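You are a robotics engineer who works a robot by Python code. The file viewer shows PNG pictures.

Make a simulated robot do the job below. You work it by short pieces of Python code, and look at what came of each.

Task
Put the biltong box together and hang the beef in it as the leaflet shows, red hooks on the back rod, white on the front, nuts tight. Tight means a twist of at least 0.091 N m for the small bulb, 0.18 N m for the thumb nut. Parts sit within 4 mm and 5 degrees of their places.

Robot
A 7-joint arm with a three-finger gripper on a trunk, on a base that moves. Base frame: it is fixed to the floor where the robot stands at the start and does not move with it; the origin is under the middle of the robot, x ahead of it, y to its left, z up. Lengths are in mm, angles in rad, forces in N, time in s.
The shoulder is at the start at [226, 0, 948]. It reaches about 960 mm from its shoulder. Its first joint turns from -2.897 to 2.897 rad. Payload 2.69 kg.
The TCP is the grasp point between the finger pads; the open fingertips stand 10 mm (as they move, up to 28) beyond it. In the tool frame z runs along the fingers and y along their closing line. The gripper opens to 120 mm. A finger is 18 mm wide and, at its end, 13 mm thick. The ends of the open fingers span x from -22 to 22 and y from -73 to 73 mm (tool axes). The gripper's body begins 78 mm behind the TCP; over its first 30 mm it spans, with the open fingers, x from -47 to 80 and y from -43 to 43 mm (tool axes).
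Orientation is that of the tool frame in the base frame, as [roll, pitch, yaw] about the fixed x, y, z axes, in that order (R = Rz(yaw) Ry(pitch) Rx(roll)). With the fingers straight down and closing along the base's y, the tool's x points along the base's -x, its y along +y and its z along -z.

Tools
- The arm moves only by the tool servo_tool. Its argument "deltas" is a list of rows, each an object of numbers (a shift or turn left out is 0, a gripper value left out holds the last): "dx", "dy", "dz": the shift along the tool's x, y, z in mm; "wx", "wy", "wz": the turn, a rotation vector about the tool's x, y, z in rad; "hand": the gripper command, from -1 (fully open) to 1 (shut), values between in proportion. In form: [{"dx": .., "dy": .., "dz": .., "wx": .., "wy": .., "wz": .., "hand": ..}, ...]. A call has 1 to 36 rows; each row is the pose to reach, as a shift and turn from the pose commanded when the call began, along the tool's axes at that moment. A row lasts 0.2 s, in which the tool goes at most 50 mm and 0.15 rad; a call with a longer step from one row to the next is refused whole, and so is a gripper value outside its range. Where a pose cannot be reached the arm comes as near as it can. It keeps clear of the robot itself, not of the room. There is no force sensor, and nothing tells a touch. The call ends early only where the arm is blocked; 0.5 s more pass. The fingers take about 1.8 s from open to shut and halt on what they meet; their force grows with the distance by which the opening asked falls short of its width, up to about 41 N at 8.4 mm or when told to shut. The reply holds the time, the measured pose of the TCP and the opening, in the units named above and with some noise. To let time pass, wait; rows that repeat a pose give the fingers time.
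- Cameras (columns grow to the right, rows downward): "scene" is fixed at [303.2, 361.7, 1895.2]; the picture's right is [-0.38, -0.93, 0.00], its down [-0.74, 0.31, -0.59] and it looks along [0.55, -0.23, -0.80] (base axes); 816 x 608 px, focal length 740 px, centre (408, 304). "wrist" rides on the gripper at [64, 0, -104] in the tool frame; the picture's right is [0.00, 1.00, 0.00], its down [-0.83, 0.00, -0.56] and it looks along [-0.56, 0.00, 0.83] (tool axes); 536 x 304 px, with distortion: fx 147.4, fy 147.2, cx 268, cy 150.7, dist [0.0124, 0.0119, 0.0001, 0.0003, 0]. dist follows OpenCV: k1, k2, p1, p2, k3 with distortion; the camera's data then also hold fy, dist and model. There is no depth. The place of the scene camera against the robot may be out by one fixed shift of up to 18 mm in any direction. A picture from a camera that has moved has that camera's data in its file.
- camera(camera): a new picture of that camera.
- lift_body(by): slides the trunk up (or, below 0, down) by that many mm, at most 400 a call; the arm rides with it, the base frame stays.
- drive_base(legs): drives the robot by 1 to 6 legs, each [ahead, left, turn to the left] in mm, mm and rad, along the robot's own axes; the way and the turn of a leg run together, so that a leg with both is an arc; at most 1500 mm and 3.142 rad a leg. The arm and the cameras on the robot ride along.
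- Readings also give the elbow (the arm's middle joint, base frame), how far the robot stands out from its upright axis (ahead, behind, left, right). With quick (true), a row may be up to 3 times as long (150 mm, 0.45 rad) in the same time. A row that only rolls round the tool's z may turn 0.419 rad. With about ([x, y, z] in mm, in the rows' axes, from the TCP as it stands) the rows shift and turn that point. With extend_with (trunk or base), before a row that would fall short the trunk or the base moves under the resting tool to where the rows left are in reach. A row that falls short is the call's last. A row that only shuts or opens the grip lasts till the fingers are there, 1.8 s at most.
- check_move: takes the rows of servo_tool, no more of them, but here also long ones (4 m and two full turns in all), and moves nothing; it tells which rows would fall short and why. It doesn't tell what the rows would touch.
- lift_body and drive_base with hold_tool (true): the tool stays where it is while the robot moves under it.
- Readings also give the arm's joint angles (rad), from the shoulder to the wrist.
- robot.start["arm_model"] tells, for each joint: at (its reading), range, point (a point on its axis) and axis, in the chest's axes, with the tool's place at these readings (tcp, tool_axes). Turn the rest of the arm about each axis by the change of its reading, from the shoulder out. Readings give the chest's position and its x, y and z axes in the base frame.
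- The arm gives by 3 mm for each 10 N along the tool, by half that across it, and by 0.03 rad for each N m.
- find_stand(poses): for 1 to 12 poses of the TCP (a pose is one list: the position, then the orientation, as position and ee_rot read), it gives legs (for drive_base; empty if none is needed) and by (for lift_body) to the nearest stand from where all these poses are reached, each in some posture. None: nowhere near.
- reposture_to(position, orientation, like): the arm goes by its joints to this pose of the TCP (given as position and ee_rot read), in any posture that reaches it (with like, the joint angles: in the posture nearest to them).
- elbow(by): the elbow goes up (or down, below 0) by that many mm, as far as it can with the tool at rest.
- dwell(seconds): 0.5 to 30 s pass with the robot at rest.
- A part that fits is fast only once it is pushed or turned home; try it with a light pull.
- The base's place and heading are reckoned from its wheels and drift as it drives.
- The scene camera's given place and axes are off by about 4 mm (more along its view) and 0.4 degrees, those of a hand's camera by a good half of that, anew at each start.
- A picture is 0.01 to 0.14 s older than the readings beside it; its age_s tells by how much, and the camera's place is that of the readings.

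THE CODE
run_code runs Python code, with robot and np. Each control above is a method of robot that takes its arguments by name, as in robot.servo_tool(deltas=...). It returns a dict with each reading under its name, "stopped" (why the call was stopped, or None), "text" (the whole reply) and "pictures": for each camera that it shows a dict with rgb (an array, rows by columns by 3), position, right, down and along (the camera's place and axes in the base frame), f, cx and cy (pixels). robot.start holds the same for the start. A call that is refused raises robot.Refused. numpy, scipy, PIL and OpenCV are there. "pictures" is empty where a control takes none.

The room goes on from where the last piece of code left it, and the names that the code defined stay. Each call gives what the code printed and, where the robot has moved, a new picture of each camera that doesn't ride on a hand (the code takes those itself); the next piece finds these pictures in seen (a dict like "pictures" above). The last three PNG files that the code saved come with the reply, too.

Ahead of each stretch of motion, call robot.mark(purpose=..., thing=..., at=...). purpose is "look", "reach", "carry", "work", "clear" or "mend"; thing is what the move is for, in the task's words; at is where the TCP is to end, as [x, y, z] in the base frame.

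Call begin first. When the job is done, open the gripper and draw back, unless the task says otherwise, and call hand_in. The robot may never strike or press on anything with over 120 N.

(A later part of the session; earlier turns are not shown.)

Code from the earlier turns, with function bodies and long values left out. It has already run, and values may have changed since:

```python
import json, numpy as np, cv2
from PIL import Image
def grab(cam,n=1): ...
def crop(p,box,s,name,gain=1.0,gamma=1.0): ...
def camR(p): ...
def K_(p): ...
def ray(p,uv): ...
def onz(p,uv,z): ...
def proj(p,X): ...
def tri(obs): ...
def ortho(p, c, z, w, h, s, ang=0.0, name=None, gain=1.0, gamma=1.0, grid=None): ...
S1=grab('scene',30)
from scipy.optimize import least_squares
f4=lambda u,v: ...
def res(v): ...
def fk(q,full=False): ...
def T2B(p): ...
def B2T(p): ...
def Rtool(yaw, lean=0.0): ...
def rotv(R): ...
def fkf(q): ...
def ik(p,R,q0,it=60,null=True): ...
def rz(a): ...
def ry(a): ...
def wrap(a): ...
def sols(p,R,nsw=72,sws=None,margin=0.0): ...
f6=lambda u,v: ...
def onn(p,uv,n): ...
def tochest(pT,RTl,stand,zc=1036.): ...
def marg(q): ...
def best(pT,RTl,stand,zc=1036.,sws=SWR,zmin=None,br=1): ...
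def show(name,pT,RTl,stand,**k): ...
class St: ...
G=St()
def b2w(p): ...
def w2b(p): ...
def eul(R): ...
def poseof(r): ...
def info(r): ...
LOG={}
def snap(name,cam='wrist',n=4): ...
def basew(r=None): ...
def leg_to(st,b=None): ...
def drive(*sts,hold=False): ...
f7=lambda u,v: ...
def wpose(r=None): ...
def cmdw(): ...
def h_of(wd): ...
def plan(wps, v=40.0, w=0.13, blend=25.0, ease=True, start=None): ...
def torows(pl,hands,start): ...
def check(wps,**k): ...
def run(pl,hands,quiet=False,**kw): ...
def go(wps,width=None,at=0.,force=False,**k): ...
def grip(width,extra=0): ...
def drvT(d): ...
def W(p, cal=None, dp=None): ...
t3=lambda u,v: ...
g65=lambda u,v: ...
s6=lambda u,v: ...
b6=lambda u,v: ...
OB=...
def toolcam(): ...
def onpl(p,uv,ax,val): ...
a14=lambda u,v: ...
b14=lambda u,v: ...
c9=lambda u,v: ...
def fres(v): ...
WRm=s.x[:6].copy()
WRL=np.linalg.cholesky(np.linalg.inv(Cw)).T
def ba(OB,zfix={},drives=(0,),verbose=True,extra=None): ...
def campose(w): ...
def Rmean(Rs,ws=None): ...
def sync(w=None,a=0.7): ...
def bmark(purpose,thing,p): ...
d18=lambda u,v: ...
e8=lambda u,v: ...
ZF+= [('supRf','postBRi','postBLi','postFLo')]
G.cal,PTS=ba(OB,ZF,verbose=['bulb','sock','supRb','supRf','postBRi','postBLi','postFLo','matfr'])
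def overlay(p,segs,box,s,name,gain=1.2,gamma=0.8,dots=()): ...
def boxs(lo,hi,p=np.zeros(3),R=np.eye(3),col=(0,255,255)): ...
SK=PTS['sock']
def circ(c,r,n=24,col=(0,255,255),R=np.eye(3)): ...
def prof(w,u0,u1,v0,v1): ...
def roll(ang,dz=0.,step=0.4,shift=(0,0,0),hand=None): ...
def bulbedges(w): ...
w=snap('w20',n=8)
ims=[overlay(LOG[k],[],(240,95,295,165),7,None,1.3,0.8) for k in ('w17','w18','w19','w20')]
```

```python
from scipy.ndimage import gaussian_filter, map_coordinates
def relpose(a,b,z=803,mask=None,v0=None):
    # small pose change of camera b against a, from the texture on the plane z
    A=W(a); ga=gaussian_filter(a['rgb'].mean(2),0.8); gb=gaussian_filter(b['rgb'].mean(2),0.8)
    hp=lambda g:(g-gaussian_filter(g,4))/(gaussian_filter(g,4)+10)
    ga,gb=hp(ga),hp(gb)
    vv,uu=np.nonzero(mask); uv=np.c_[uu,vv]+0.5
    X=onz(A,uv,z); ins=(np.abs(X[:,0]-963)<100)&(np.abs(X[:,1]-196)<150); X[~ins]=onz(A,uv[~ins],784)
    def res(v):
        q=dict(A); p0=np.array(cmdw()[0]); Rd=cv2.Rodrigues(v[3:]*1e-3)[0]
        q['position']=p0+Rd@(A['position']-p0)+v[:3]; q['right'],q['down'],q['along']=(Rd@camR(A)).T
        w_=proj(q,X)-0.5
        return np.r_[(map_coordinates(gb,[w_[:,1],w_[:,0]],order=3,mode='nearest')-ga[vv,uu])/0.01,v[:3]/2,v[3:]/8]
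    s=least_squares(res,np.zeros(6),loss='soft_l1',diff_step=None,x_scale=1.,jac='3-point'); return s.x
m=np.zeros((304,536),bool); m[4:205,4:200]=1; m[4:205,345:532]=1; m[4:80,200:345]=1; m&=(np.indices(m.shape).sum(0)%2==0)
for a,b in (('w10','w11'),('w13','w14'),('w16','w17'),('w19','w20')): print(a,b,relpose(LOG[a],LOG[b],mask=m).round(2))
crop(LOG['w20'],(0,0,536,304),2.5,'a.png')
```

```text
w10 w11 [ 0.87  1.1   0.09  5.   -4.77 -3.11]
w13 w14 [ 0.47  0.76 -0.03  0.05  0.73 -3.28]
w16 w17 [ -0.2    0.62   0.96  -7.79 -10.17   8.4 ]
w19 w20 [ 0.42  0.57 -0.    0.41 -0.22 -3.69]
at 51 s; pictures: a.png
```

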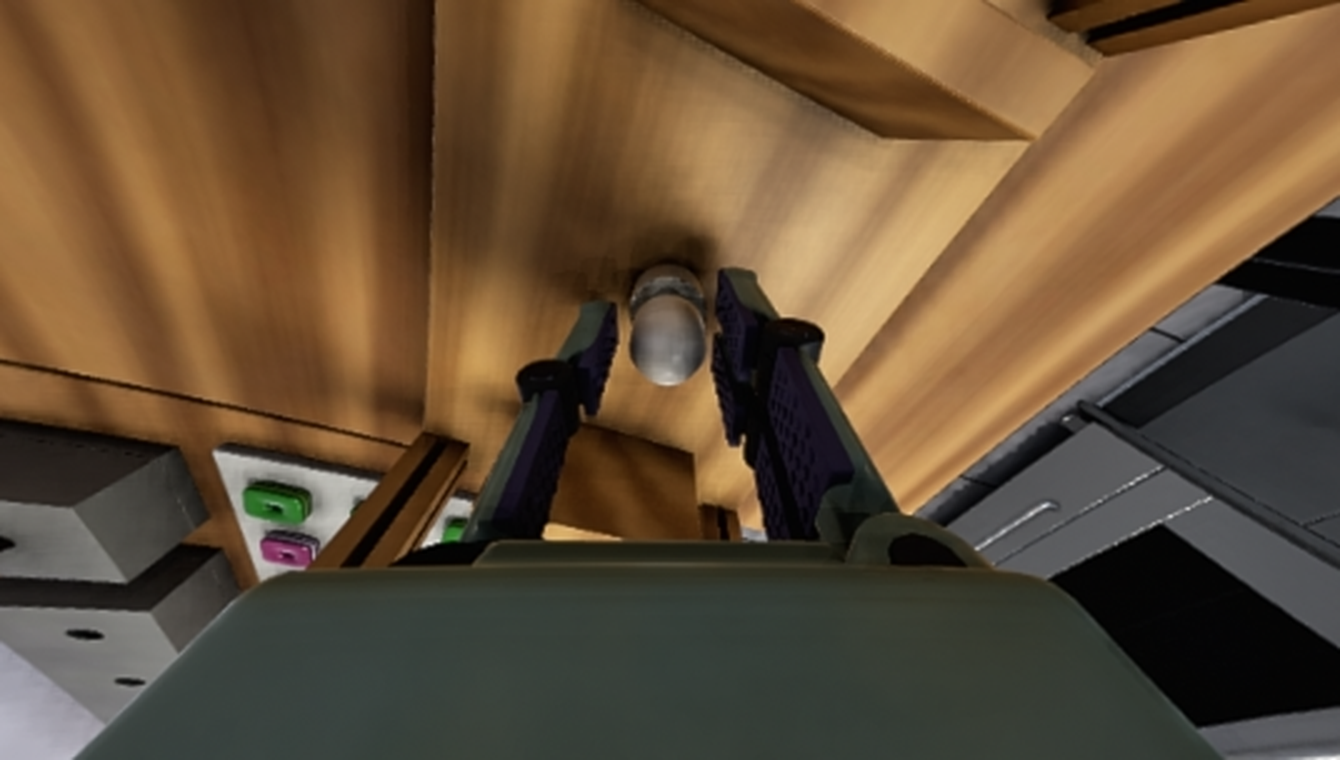

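```python
TK=PTS['tknob']
bmark('clear','small bulb',(SK[0],SK[1],960))
wps=[((SK[0],SK[1],920),None,0.7),((SK[0],SK[1]-10,1035),Rtool(-0.6)),((SK[0]+5,-20,1035),Rtool(-0.1)),((TK[0],TK[1],960),Rtool(0)),((TK[0],TK[1],885),Rtool(0))]
print(check(wps,blend=50))
pl=plan(wps,blend=50)
bmark('reach','drip tray',(TK[0],TK[1],820))
r=go(wps,blend=50)
w=snap('w21',n=6); sync(w); crop(w,(0,0,536,304),3,'a.png')
```

```text
(20, 'every row is in reach')
t=55.3 stop=None TCP(w)=[1025.3 -145.2  884. ] zax=[-0.002  0.001 -1.   ] yaw=-0.003 grip=38.0 q=[ 1.121  1.726 -1.438  2.035 -1.37   1.618  0.925] elbow(w)=[ 784. -412. 1093.] chestz=1035 base=[384.4, 9.2, 0.286]
   meas-cmd [-0.4 -0.1 -1. ] [ 0.001  0.002 -0.003]
   read-cmd [-0.4 -0.1 -1. ]  cam-cmd [-1.4  0.4 -1.7] [ 0.001  0.001 -0.005]
at 55 s; pictures: scene, a.png
```

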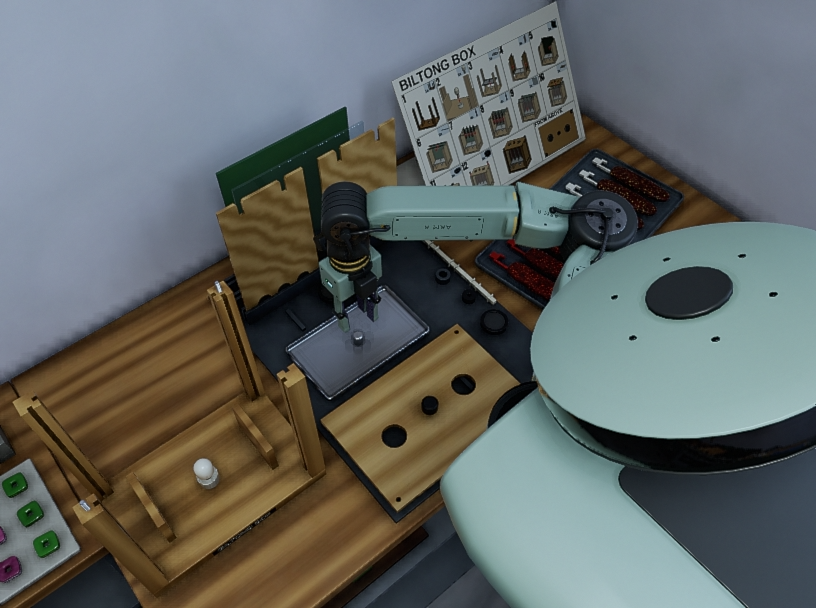

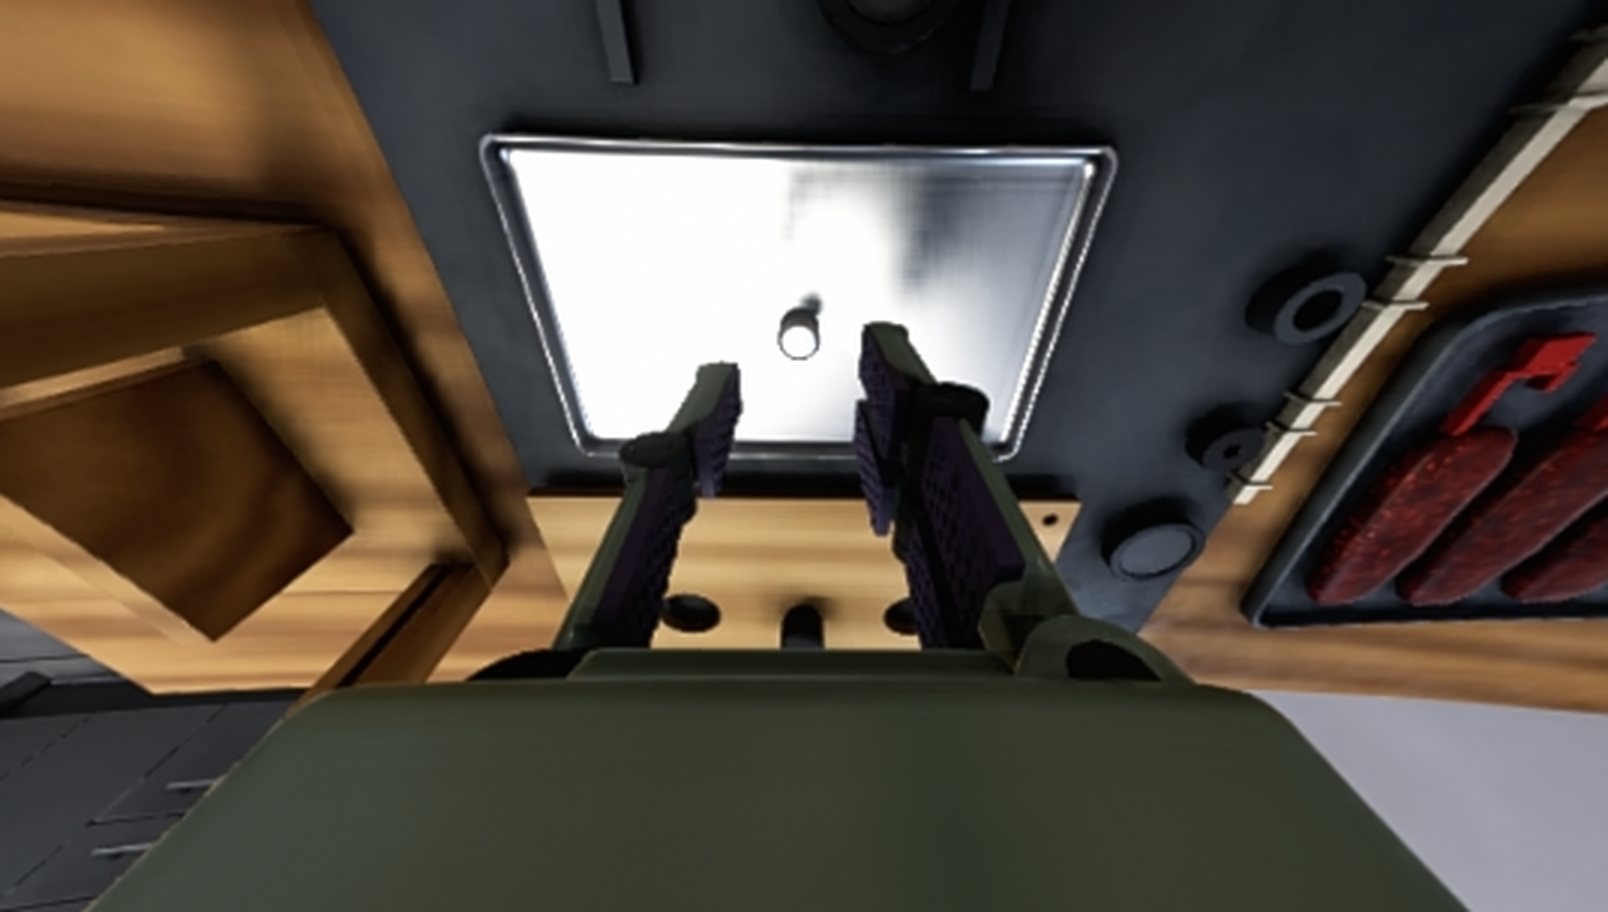

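```python
OB['tknob']['w21']=t3(799,342); OB['lidh']['w21']=t3(1049.5,520); OB['lidbr']['w21']=t3(1081,502); OB['nut1']['w21']=t3(1237,451); OB['cap2']['w21']=t3(1157,549)
OB['bar']['w21']=t3(624,81); OB['lidv']['w21']=t3(692,612); OB['r1']['w21']=t3(1593,342)
OB['supRf']['w21']=t3(353,532); OB['tknob'].pop('w1')
OB['holder']=dict(w21=t3(1316,306))
OB.pop('holder'); OB['r1'].pop('w21')
G.cal,PTS=ba(OB,ZF,verbose=['tknob','sock','lidh','lidbr','nut1','cap2','bar','lidv','supRf','matfr','postBRi','postBLi','postFLo'])
def orthoW(p,c,z,w,h,s,name=None,gain=1.0,gamma=1.0,grid=10):
    q=W(p); Wd,Hd=int(w*s),int(h*s); u,v=np.meshgrid(np.arange(Wd)+.5,np.arange(Hd)+.5)
    X=np.stack([c[0]+(Hd/2-v)/s,c[1]+(Wd/2-u)/s,np.full(u.shape,float(z))],-1)
    uv=(proj(q,X.reshape(-1,3)).reshape(Hd,Wd,2)-0.5).astype(np.float32)
    o=cv2.remap(p['rgb'].astype(np.float32),uv[...,0],uv[...,1],cv2.INTER_CUBIC)
    o=(255*(np.clip(o*gain,0,255)/255)**gamma).astype(np.uint8)
    if grid:
        for n in np.arange(np.ceil((c[0]-h/2)/grid)*grid,c[0]+h/2,grid):
            vv=int(Hd/2-(n-c[0])*s); cv2.line(o,(0,vv),(12,vv),(0,255,255),1); cv2.putText(o,'%d'%n,(14,vv+4),0,0.4,(0,255,255),1)
            for t in np.arange(np.ceil((c[1]-w/2)/grid)*grid,c[1]+w/2,grid): cv2.circle(o,(int(Wd/2-(t-c[1])*s),vv),1,(0,255,255),-1)
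        for t in np.arange(np.ceil((c[1]-w/2)/grid)*grid,c[1]+w/2,grid):
            uu=int(Wd/2-(t-c[1])*s); cv2.putText(o,'%d'%t,(uu-14,12),0,0.4,(0,255,255),1)
    if name: Image.fromarray(o).save(name)
    return o
a=orthoW(LOG['w21'],(1025,-145),797,280,160,5); b=orthoW(S1,(1025,-145),797,280,160,5,gain=1.4)
Image.fromarray(np.vstack([a,b])).save('a.png')
```

```text
[10.1 -0.4 -2.1 -0.2  4.9  8.9  2.7  1.1 -1.6  1.  -1.2 -0.7  2.9 -3.7  7.5]
[4.2 3.6 3.5 3.  3.4 1.8 0.5 0.8 1.  2.1 1.6 1.1 1.5 1.3 2.8]
nut1 [ 966.8 -359.   804. ] [0.5 0.6 1.4] {'w2': [-0.2, -0.2], 'w3': [0.2, 0.1], 's0': [0.2, -0.1], 'w21': [-0.1, -0.1]}
tknob [1024.8 -145.1  809.9] [0.5 0.5 1.3] {'w2': [0.4, 0.1], 'w3': [-0.2, -0.5], 's0': [-0.1, -0.6], 'w21': [-0.0, -0.1]}
bar [1108.7  -85.7  790.2] [0.5 0.6 1.4] {'w3': [-0.1, 0.5], 'w2': [0.3, 0.2], 's0': [-0.4, 0.2], 'w21': [0.2, 0.2]}
matfr [ 724.8 -395.9  786.7] [0.9 1.1 1.5] {'w1': [0.2, 0.1], 'w0': [-0.3, -0.1], 's0': [-0.0, -0.0]}
lidbr [ 933.4 -298.   802.6] [0.8 0.6 1.4] {'w2': [-0.0, -0.6], 's0': [-0.4, 0.1], 'w21': [0.5, -0.5]}
lidh [ 920.6 -284.9  802.8] [0.6 0.6 1.4] {'w2': [-0.0, -0.2], 's0': [-0.2, 0.3], 'w21': [0.4, -0.6]}
lidv [835.3 -72.6 802.4] [0.9 0.7 1.3] {'w1': [-0.0, -0.4], 's0': [-0.1, -0.4], 'w21': [-0.1, 0.2]}
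sock [962.3 195.4 819. ] [0.8 0.8 1.8] {'w6': [0.0, 0.3], 's0': [0.2, -0.1], 'w0': [-0.1, -0.1]}
cap2 [ 894.5 -353.5  802.2] [0.6 0.7 1.4] {'w2': [-0.3, 0.2], 'w1': [-0.2, -0.1], 's0': [-0.2, 0.0], 'w21': [-0.4, 0.9]}
supRf [910.8 110.6 802.4] [0.6 0.6 1.5] {'w6': [-0.0, -0.2], 's0': [0.2, 0.3], 'w21': [-3.3, -0.4]}
postBRi [1036.1   68.2  802.5] [0.9 0.6 1.6] {'w6': [0.2, -0.0], 's0': [-0.1, -0.5]}
postBLi [1039.1  320.9  802.7] [1.1 1.1 1.6] {'w6': [-0.3, -0.1], 's0': [-0.0, 0.3]}
postFLo [864.4 321.8 802.4] [0.9 1.  1.5] {'w6': [0.1, -0.0], 's0': [-0.1, -0.1]}
at 55 s; pictures: a.png
```

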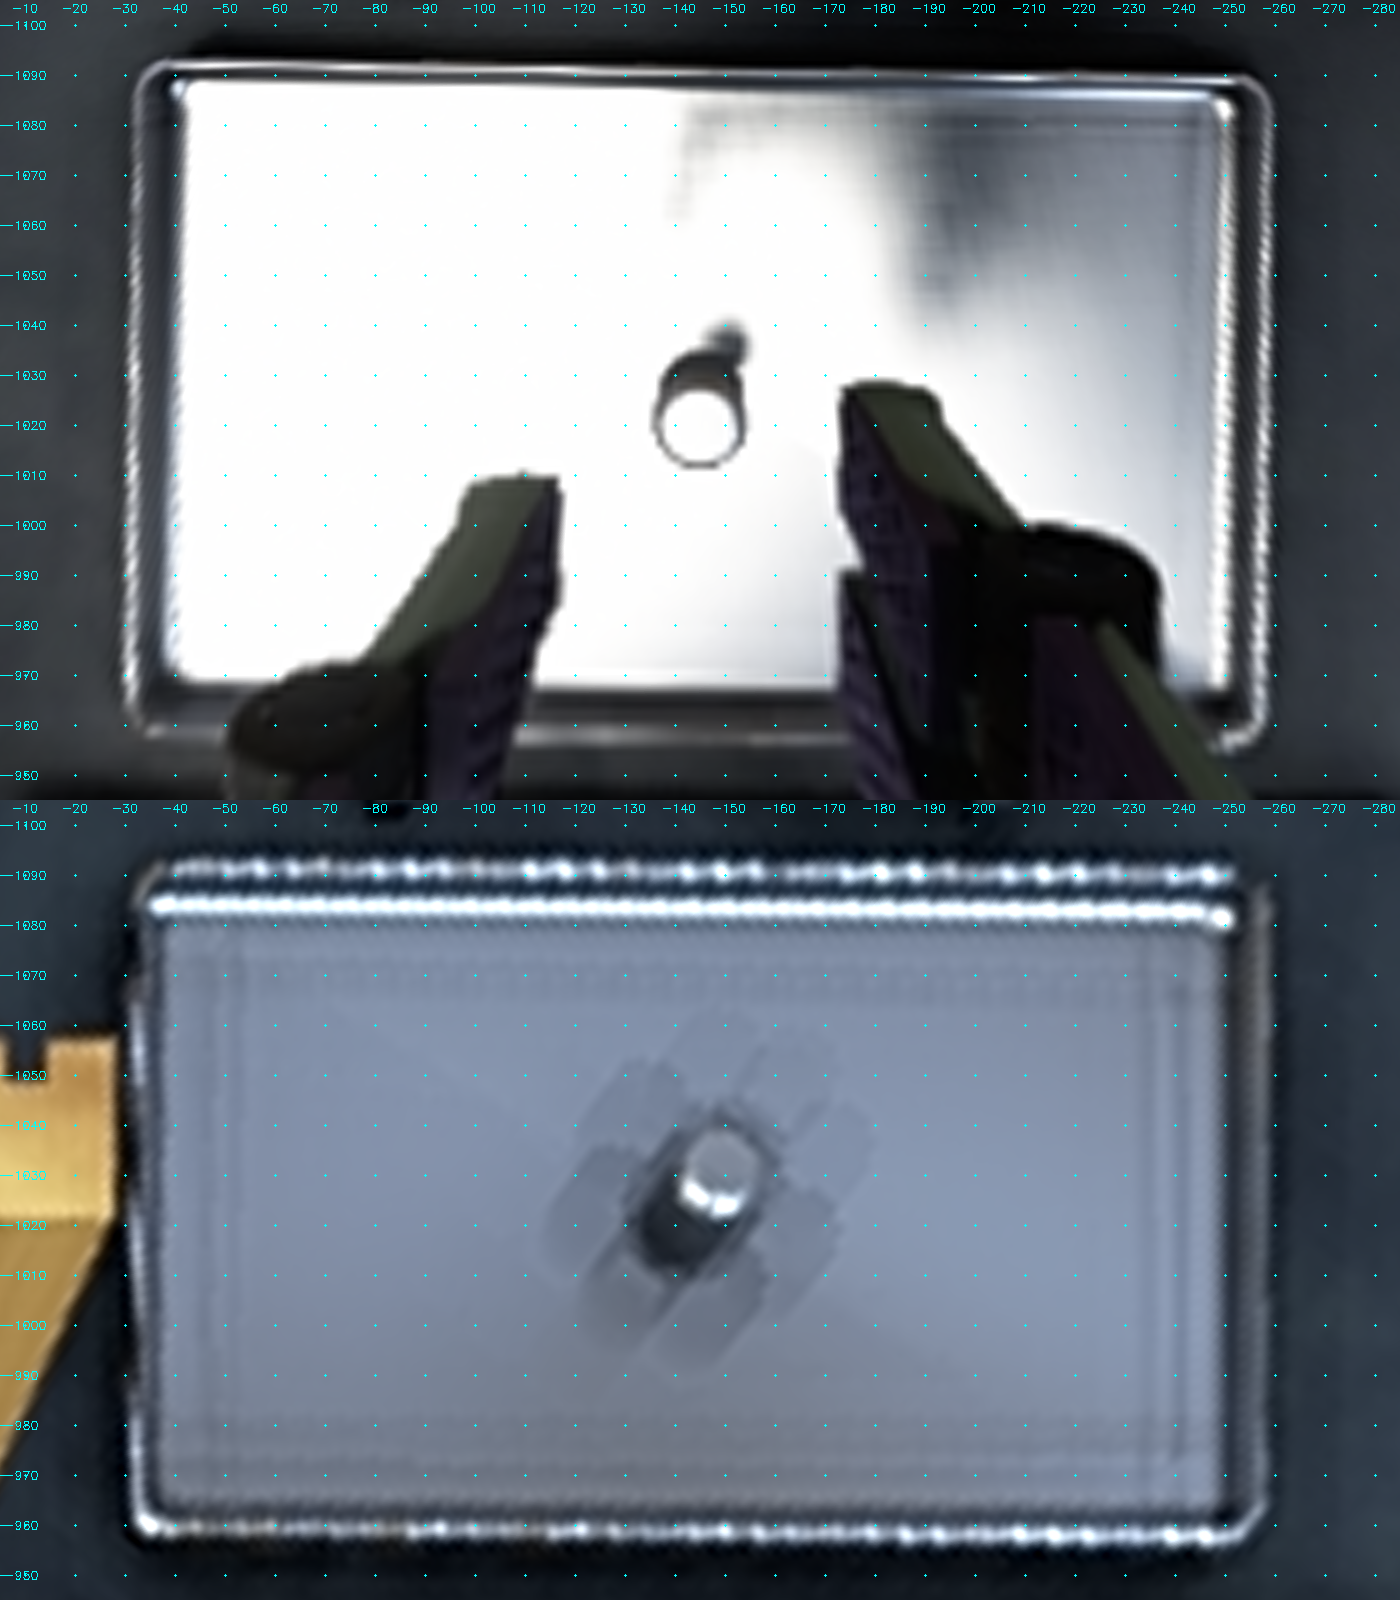

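```python
OB['supRf'].pop('w21')
import inspect
BA_SRC=None
def ba(OB,zfix={},drives=(0,),verbose=True,extra=None):
    names=list(OB); X0=np.array([tri([(W(LOG[k]),uv) for k,uv in OB[n].items()])[0] for n in names])
    ims=sorted(set(k for n in names for k in OB[n] if LOG[k]['cam']=='wrist')); nd=12+3*len(drives); ni=nd+6*len(ims); sc6=np.array([1,1,1,1e-3,1e-3,1e-3])
    allk=set(k for n in names for k in OB[n])
    byk={k:([i for i,n in enumerate(names) if k in OB[n]],np.array([OB[n][k] for n in names if k in OB[n]],float)) for k in allk}
    def unpack(v):
        cal=dict(sc=v[:6]*sc6,wr=v[6:12]*sc6,drv=dict(G.cal['drv']))
        for i,d in enumerate(drives): cal['drv'][d]=v[12+3*i:15+3*i]*[1,1,1e-3]
        return cal,{k:v[nd+6*i:nd+6*i+6]*sc6 for i,k in enumerate(ims)},v[ni:].reshape(-1,3)
    def res(v):
        cal,dp,X=unpack(v)
        r=[((proj(W(LOG[k],cal,dp.get(k)),X[ii])-uv)/0.35).ravel() for k,(ii,uv) in byk.items()]
        r+=[v[:3]/10,v[3:6]/6,1.5*WRL@(v[6:12]-WRm),v[12:nd]/20,(v[nd:ni].reshape(-1,6)/[.7,.7,.6,2,2,2]).ravel()]
        for grp in zfix:
            z=np.array([X[names.index(n)][2] for n in grp]); r.append((z-z.mean())/0.5)
        if extra: r.append(np.array(extra(dict(zip(names,X)))))
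        return np.concatenate(r)
    v0=np.r_[G.cal['sc']/sc6,G.cal['wr']/sc6,np.concatenate([G.cal['drv'][d]*[1,1,1e3] for d in drives]),np.zeros(6*len(ims)),X0.ravel()]
    s=least_squares(res,v0,loss='soft_l1',max_nfev=30); cal,dp,X=unpack(s.x)
    C=np.sqrt(np.diag(np.linalg.pinv(s.jac.T@s.jac)))
    if verbose:
        print(s.x[:nd].round(1)); print(C[:nd].round(1))
        for i,(n,x) in enumerate(zip(names,X)):
            if verbose is True or n in verbose: print(n,x.round(1),C[ni+3*i:][:3].round(1),{k:(proj(W(LOG[k],cal,dp.get(k)),x)-uv).round(1).tolist() for k,uv in OB[n].items()})
    G.dp=dp
    return cal,dict(zip(names,X))
G.cal,PTS=ba(OB,ZF,verbose=['tknob','sock','matfr','postBRi','postBLi','postFLo']); print({k:(v*[1,1,1,1e3,1e3,1e3]).round(1) for k,v in G.dp.items()})
TK=onz(W(LOG['w21']),t3(799,342),PTS['tknob'][2]); print(TK)
TK=(TK+PTS['tknob'])/2
r=go([((TK[0],TK[1],821),Rtool(0))],v=20)
r=grip(0)
w=snap('w22',n=4); sync(w,0.3); crop(w,(0,0,536,304),3,'a.png')
```

```text
[12.9  0.3  0.4 -2.1  6.6  8.3  1.7  1.5 -1.2  1.8  0.3 -1.1  3.4 -3.9  7.7]
[4.7 3.9 3.8 3.2 3.7 1.9 0.4 0.4 0.5 1.9 1.3 0.9 1.9 1.5 3.1]
tknob [1024.8 -145.3  809.9] [0.6 0.7 1. ] {'w2': [0.4, 0.1], 'w3': [-0.1, -0.5], 's0': [0.0, -0.5], 'w21': [-0.1, -0.1]}
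matfr [ 724.9 -396.4  786.8] [1.1 1.3 1.3] {'w1': [0.2, 0.0], 'w0': [-0.4, -0.2], 's0': [0.0, -0.1]}
sock [962.9 195.7 818.9] [1.  1.1 1.8] {'w6': [0.0, 0.2], 's0': [0.2, -0.1], 'w0': [-0.0, -0.1]}
postBRi [1036.5   68.7  802.6] [1.2 0.9 1.6] {'w6': [0.2, -0.1], 's0': [-0.3, -0.5]}
postBLi [1039.5  321.2  802.8] [1.3 1.5 1.5] {'w6': [-0.3, -0.0], 's0': [0.0, 0.2]}
postFLo [864.9 322.2 802.5] [1.1 1.4 1.5] {'w6': [0.1, 0.0], 's0': [-0.0, -0.1]}
{'w0': array([ 0.1, -0. ,  0.1, -0.7, -0.7,  0. ]), 'w1': array([-0.1,  0. , -0.2, -0.4,  1. ,  0.1]), 'w2': array([0.1, 0.2, 0.3, 1.3, 0.1, 0.9]), 'w21': array([ 0.5, -0.8, -0.3, -0.3, -0.1,  0.6]), 'w3': array([-0.3,  0.2,  0.1,  0.3, -0.9,  0.1]), 'w6': array([-0.3,  0.1, -0. ,  0.6,  1. , -0.7])}
[1024.023 -144.454  809.862]
t=56.8 stop=None TCP(w)=[1024.8 -144.   822.1] zax=[-0.003  0.004 -1.   ] yaw=0.006 grip=38.0 q=[ 1.121  1.658 -1.562  2.065 -1.489  1.538  0.93 ] elbow(w)=[ 784. -416. 1067.] chestz=1035 base=[384.4, 9.2, 0.286]
   meas-cmd [0.4 0.9 1.1] [0.004 0.003 0.006]
t=58.0 stop=None TCP(w)=[1024.8 -143.9  822.1] zax=[-0.003  0.004 -1.   ] yaw=0.008 grip=17.2 q=[ 1.121  1.658 -1.562  2.065 -1.489  1.538  0.929] elbow(w)=[ 783. -413. 1068.] chestz=1035 base=[384.4, 9.2, 0.286]
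   read-cmd [0.4 1.  1.1]  cam-cmd [-0.7 -0.1  0.8] [0.002 0.002 0.005]
at 58 s; pictures: scene, a.png
```

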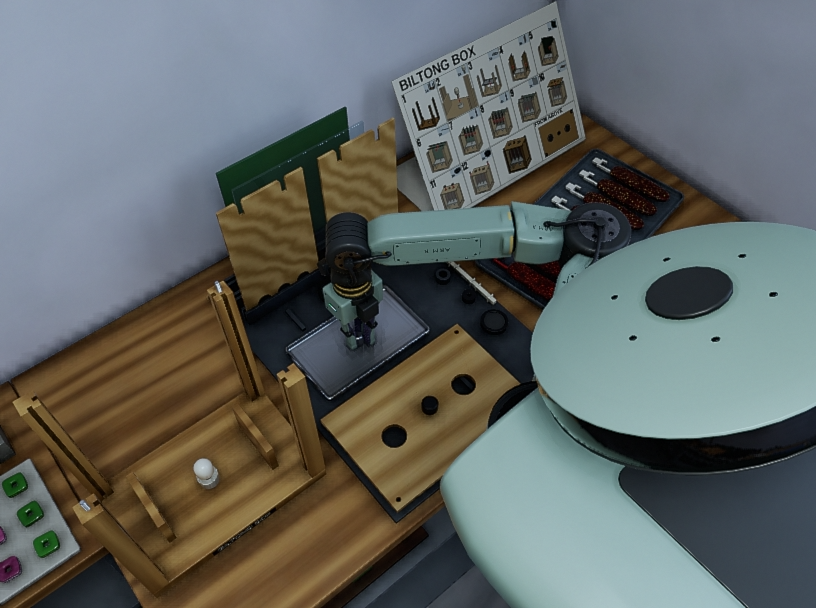

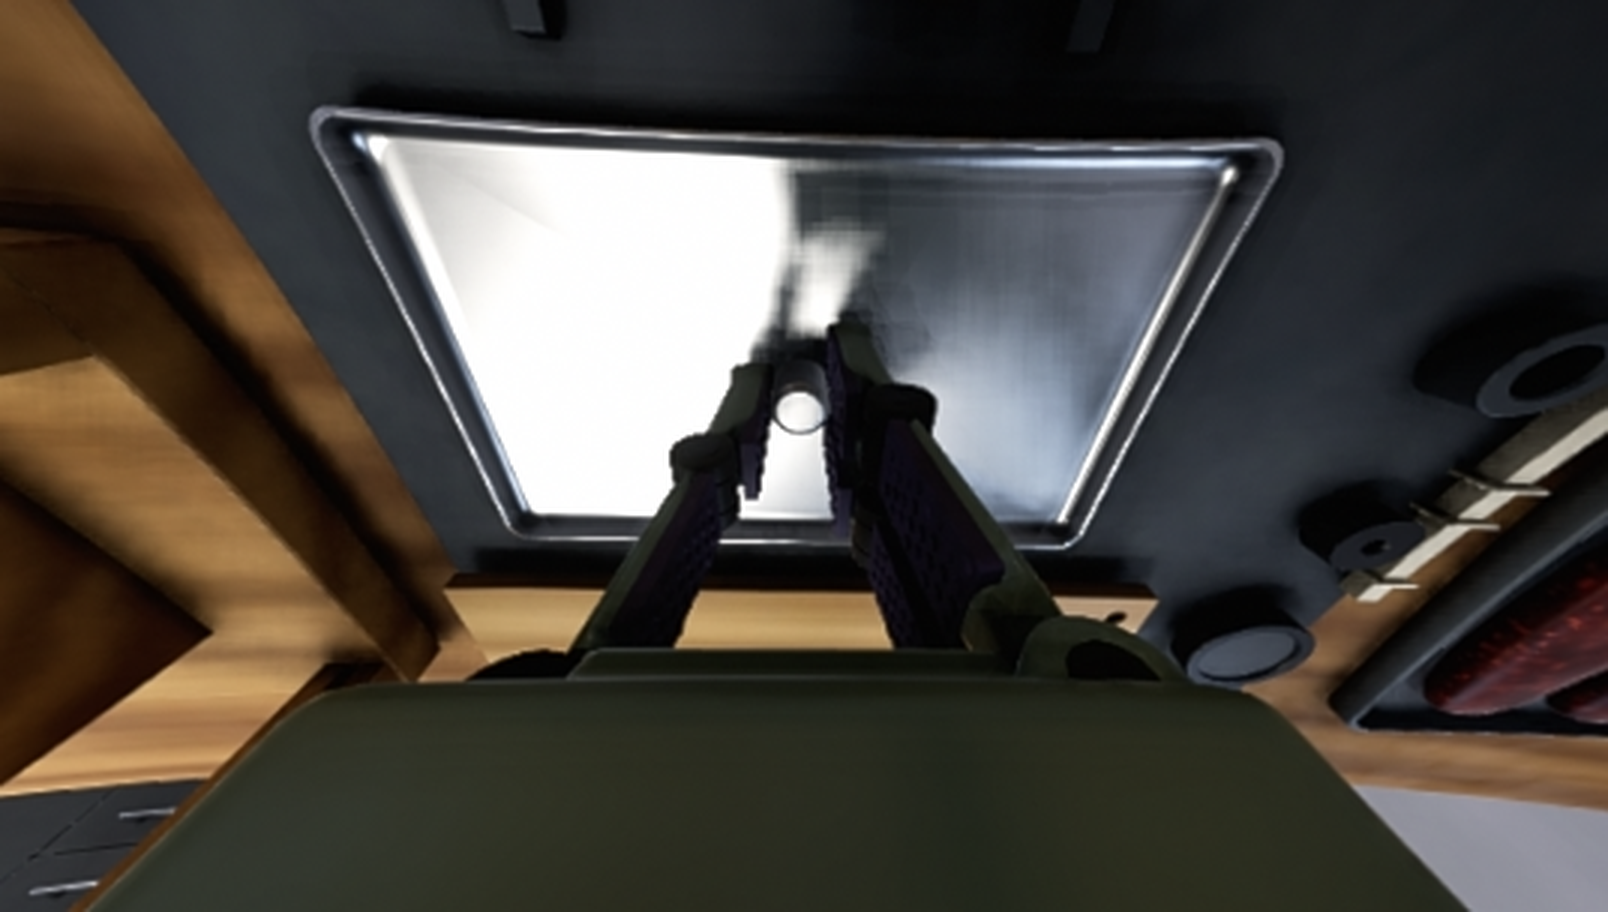

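```python
FC=np.array([962.9,195.5]); FY=-0.012
bmark('carry','drip tray',(FC[0],FC[1],912))
wps=[((TK[0],TK[1],870),None,0.6),((FC[0]+10,-125,1100),Rtool(0)),((FC[0],-70,1130),Rtool(0)),((FC[0],FC[1],1130),Rtool(0))]
print(check(wps,blend=40))
```

```text
(18, 'every row is in reach')
at 58 s; pictures: scene
```

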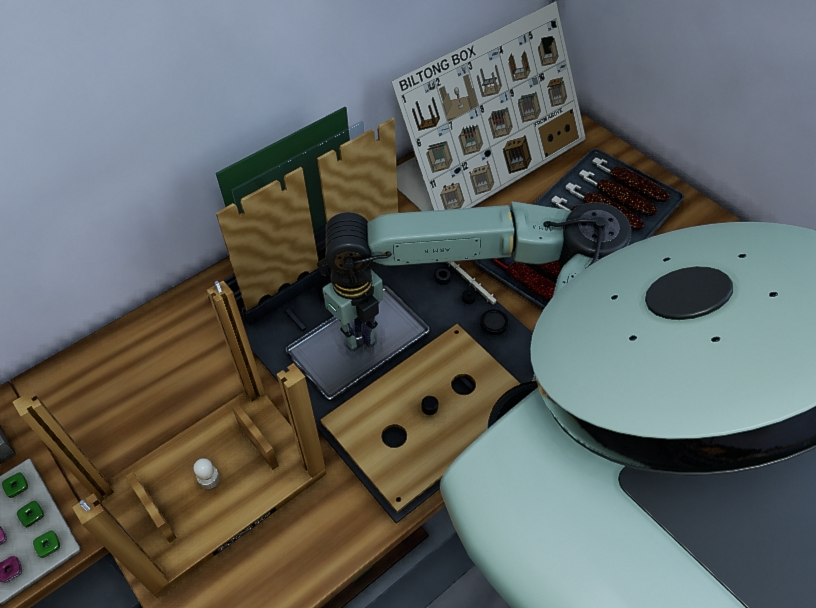

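```python
r=go(wps,blend=40,v=36)
w=snap('w23',n=8); sync(w); crop(w,(0,0,536,304),3,'a.png')
```

```text
t=62.4 stop=None TCP(w)=[ 962.7  198.1 1131.1] zax=[ 0.    -0.005 -1.   ] yaw=0.001 grip=17.2 q=[ 0.192  2.126 -1.239  1.478 -1.016  1.906  1.47 ] elbow(w)=[ 899. -132. 1234.] chestz=1033 base=[384.4, 9.1, 0.286]
   meas-cmd [-0.2  2.6  1.1] [-0.005 -0.     0.001]
   read-cmd [-0.2  2.6  1.1]  cam-cmd [-1.2  1.   0.4] [-0.004 -0.001 -0.002]
at 62 s; pictures: scene, a.png
```

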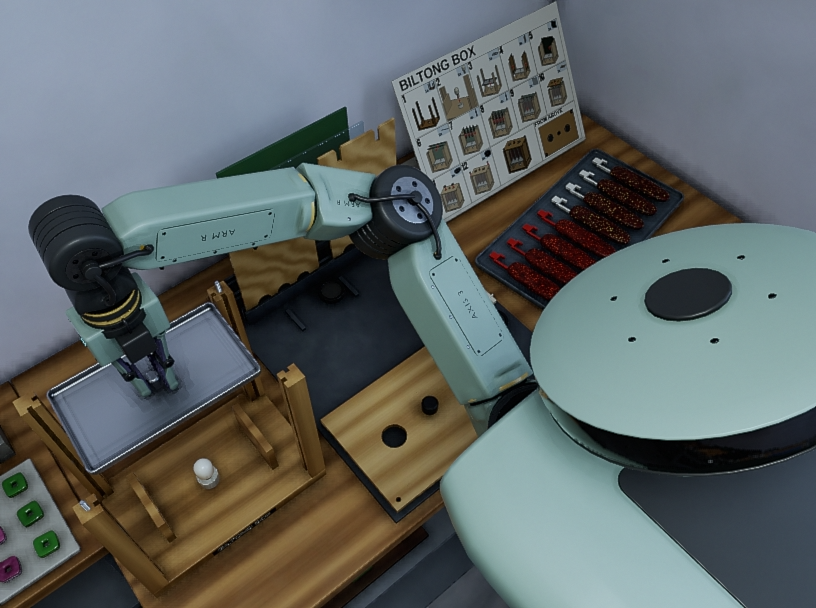

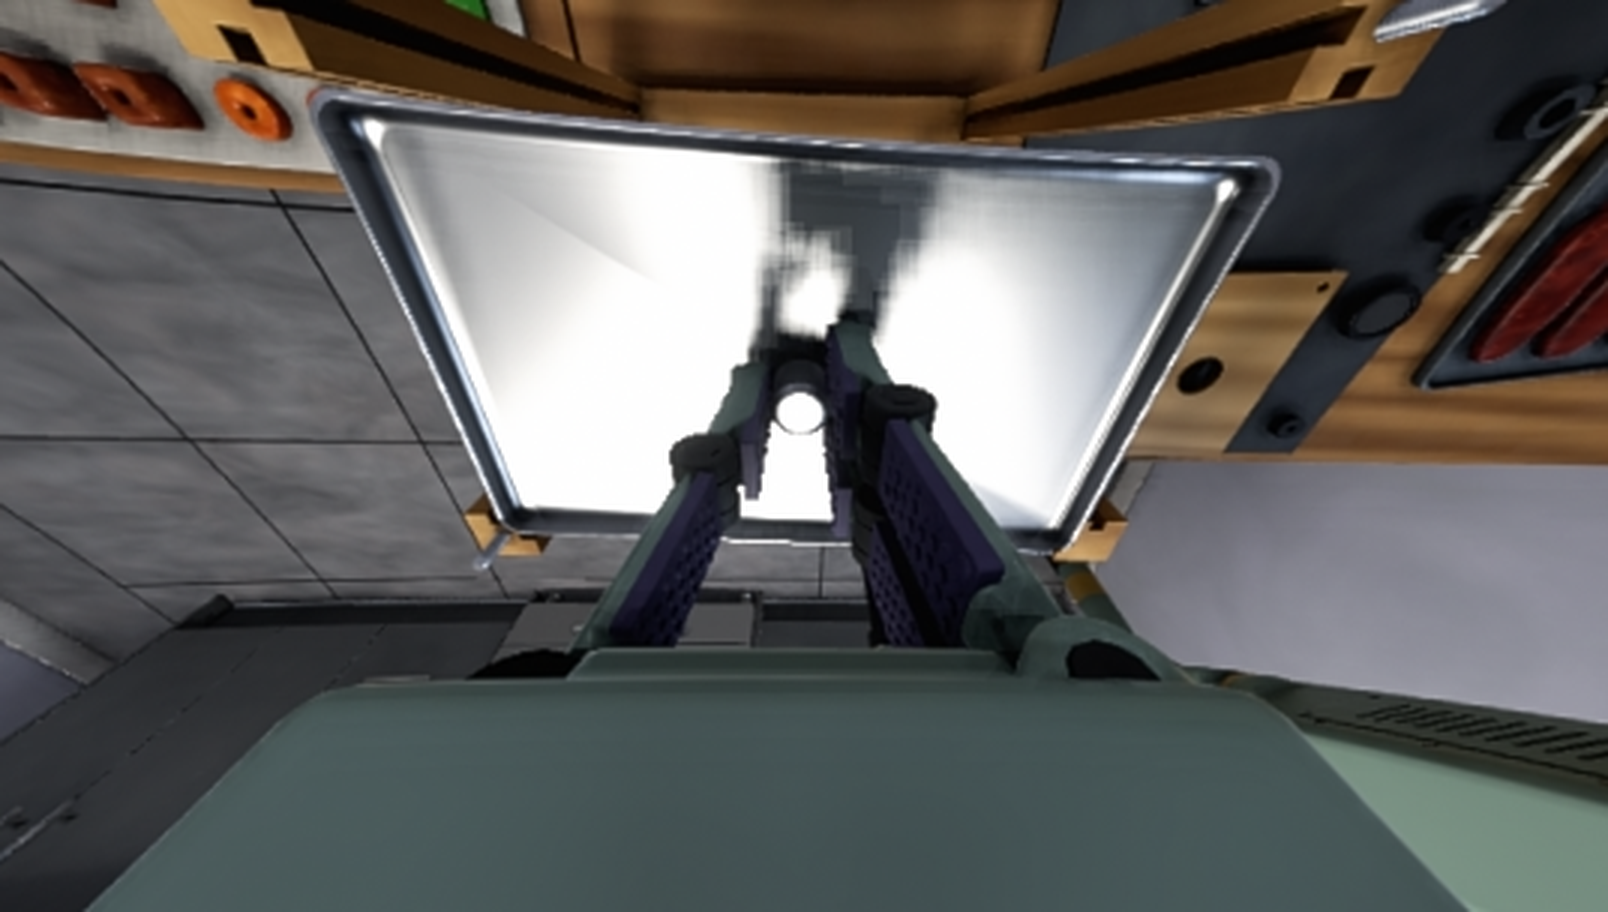

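```python
tc=toolcam()
for k,pts in (('w22',[(400,112),(1200,141),(345,195),(490,490),(1245,222),(1092,505),(560,541),(1030,546)]),('w23',[(400,96),(1200,159),(338,175),(485,490),(1245,232),(1085,510),(560,534),(1000,549)])):
    P=np.array([onpl(tc,t3(*u),2,24.5) for u in pts]); print(k,P[:,:2].round(1).tolist())
    print(' yaw far',np.arctan2(P[1,0]-P[0,0],P[1,1]-P[0,1]),'near',np.arctan2(P[7,0]-P[6,0],P[7,1]-P[6,1]),'sides',np.arctan2(P[3,1]-P[2,1],P[2,0]-P[3,0]),np.arctan2(P[5,1]-P[4,1],P[4,0]-P[5,0]))
a=overlay(w,[],(40,0,130,45),10,None,1.3); b=overlay(w,[],(415,0,505,45),10,None,1.3)
c=overlay(w,[],(140,155,230,200),10,None,1.3); d=overlay(w,[],(320,155,410,200),10,None,1.3)
Image.fromarray(np.vstack([np.hstack([a,b]),np.hstack([c,d])])).save('a.png')
ims=[overlay(S1,[],bx,16,None,1.4) for bx in ((5,388,50,428),(198,272,243,312),(65,485,110,525),(268,355,313,395))]
Image.fromarray(np.vstack([np.hstack(ims[:2]),np.hstack(ims[2:])])).save('b.png')
```

```text
w22 [[69.6, -90.6], [65.8, 94.2], [53.0, -112.2], [-40.5, -114.2], [48.9, 114.1], [-46.1, 111.5], [-66.7, -96.4], [-68.2, 94.6]]
 yaw far -0.02087283000246792 near -0.007610267650798668 sides -0.021514503167950567 -0.027202259390973788
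w23 [[72.4, -89.1], [62.3, 96.0], [57.0, -111.3], [-40.5, -116.0], [46.6, 115.4], [-48.6, 109.8], [-62.9, -95.3], [-70.1, 82.9]]
 yaw far -0.05426640608224324 near -0.040501511424448654 sides -0.04812487449598068 -0.05910132938676733
at 62 s; pictures: a.png, b.png
```

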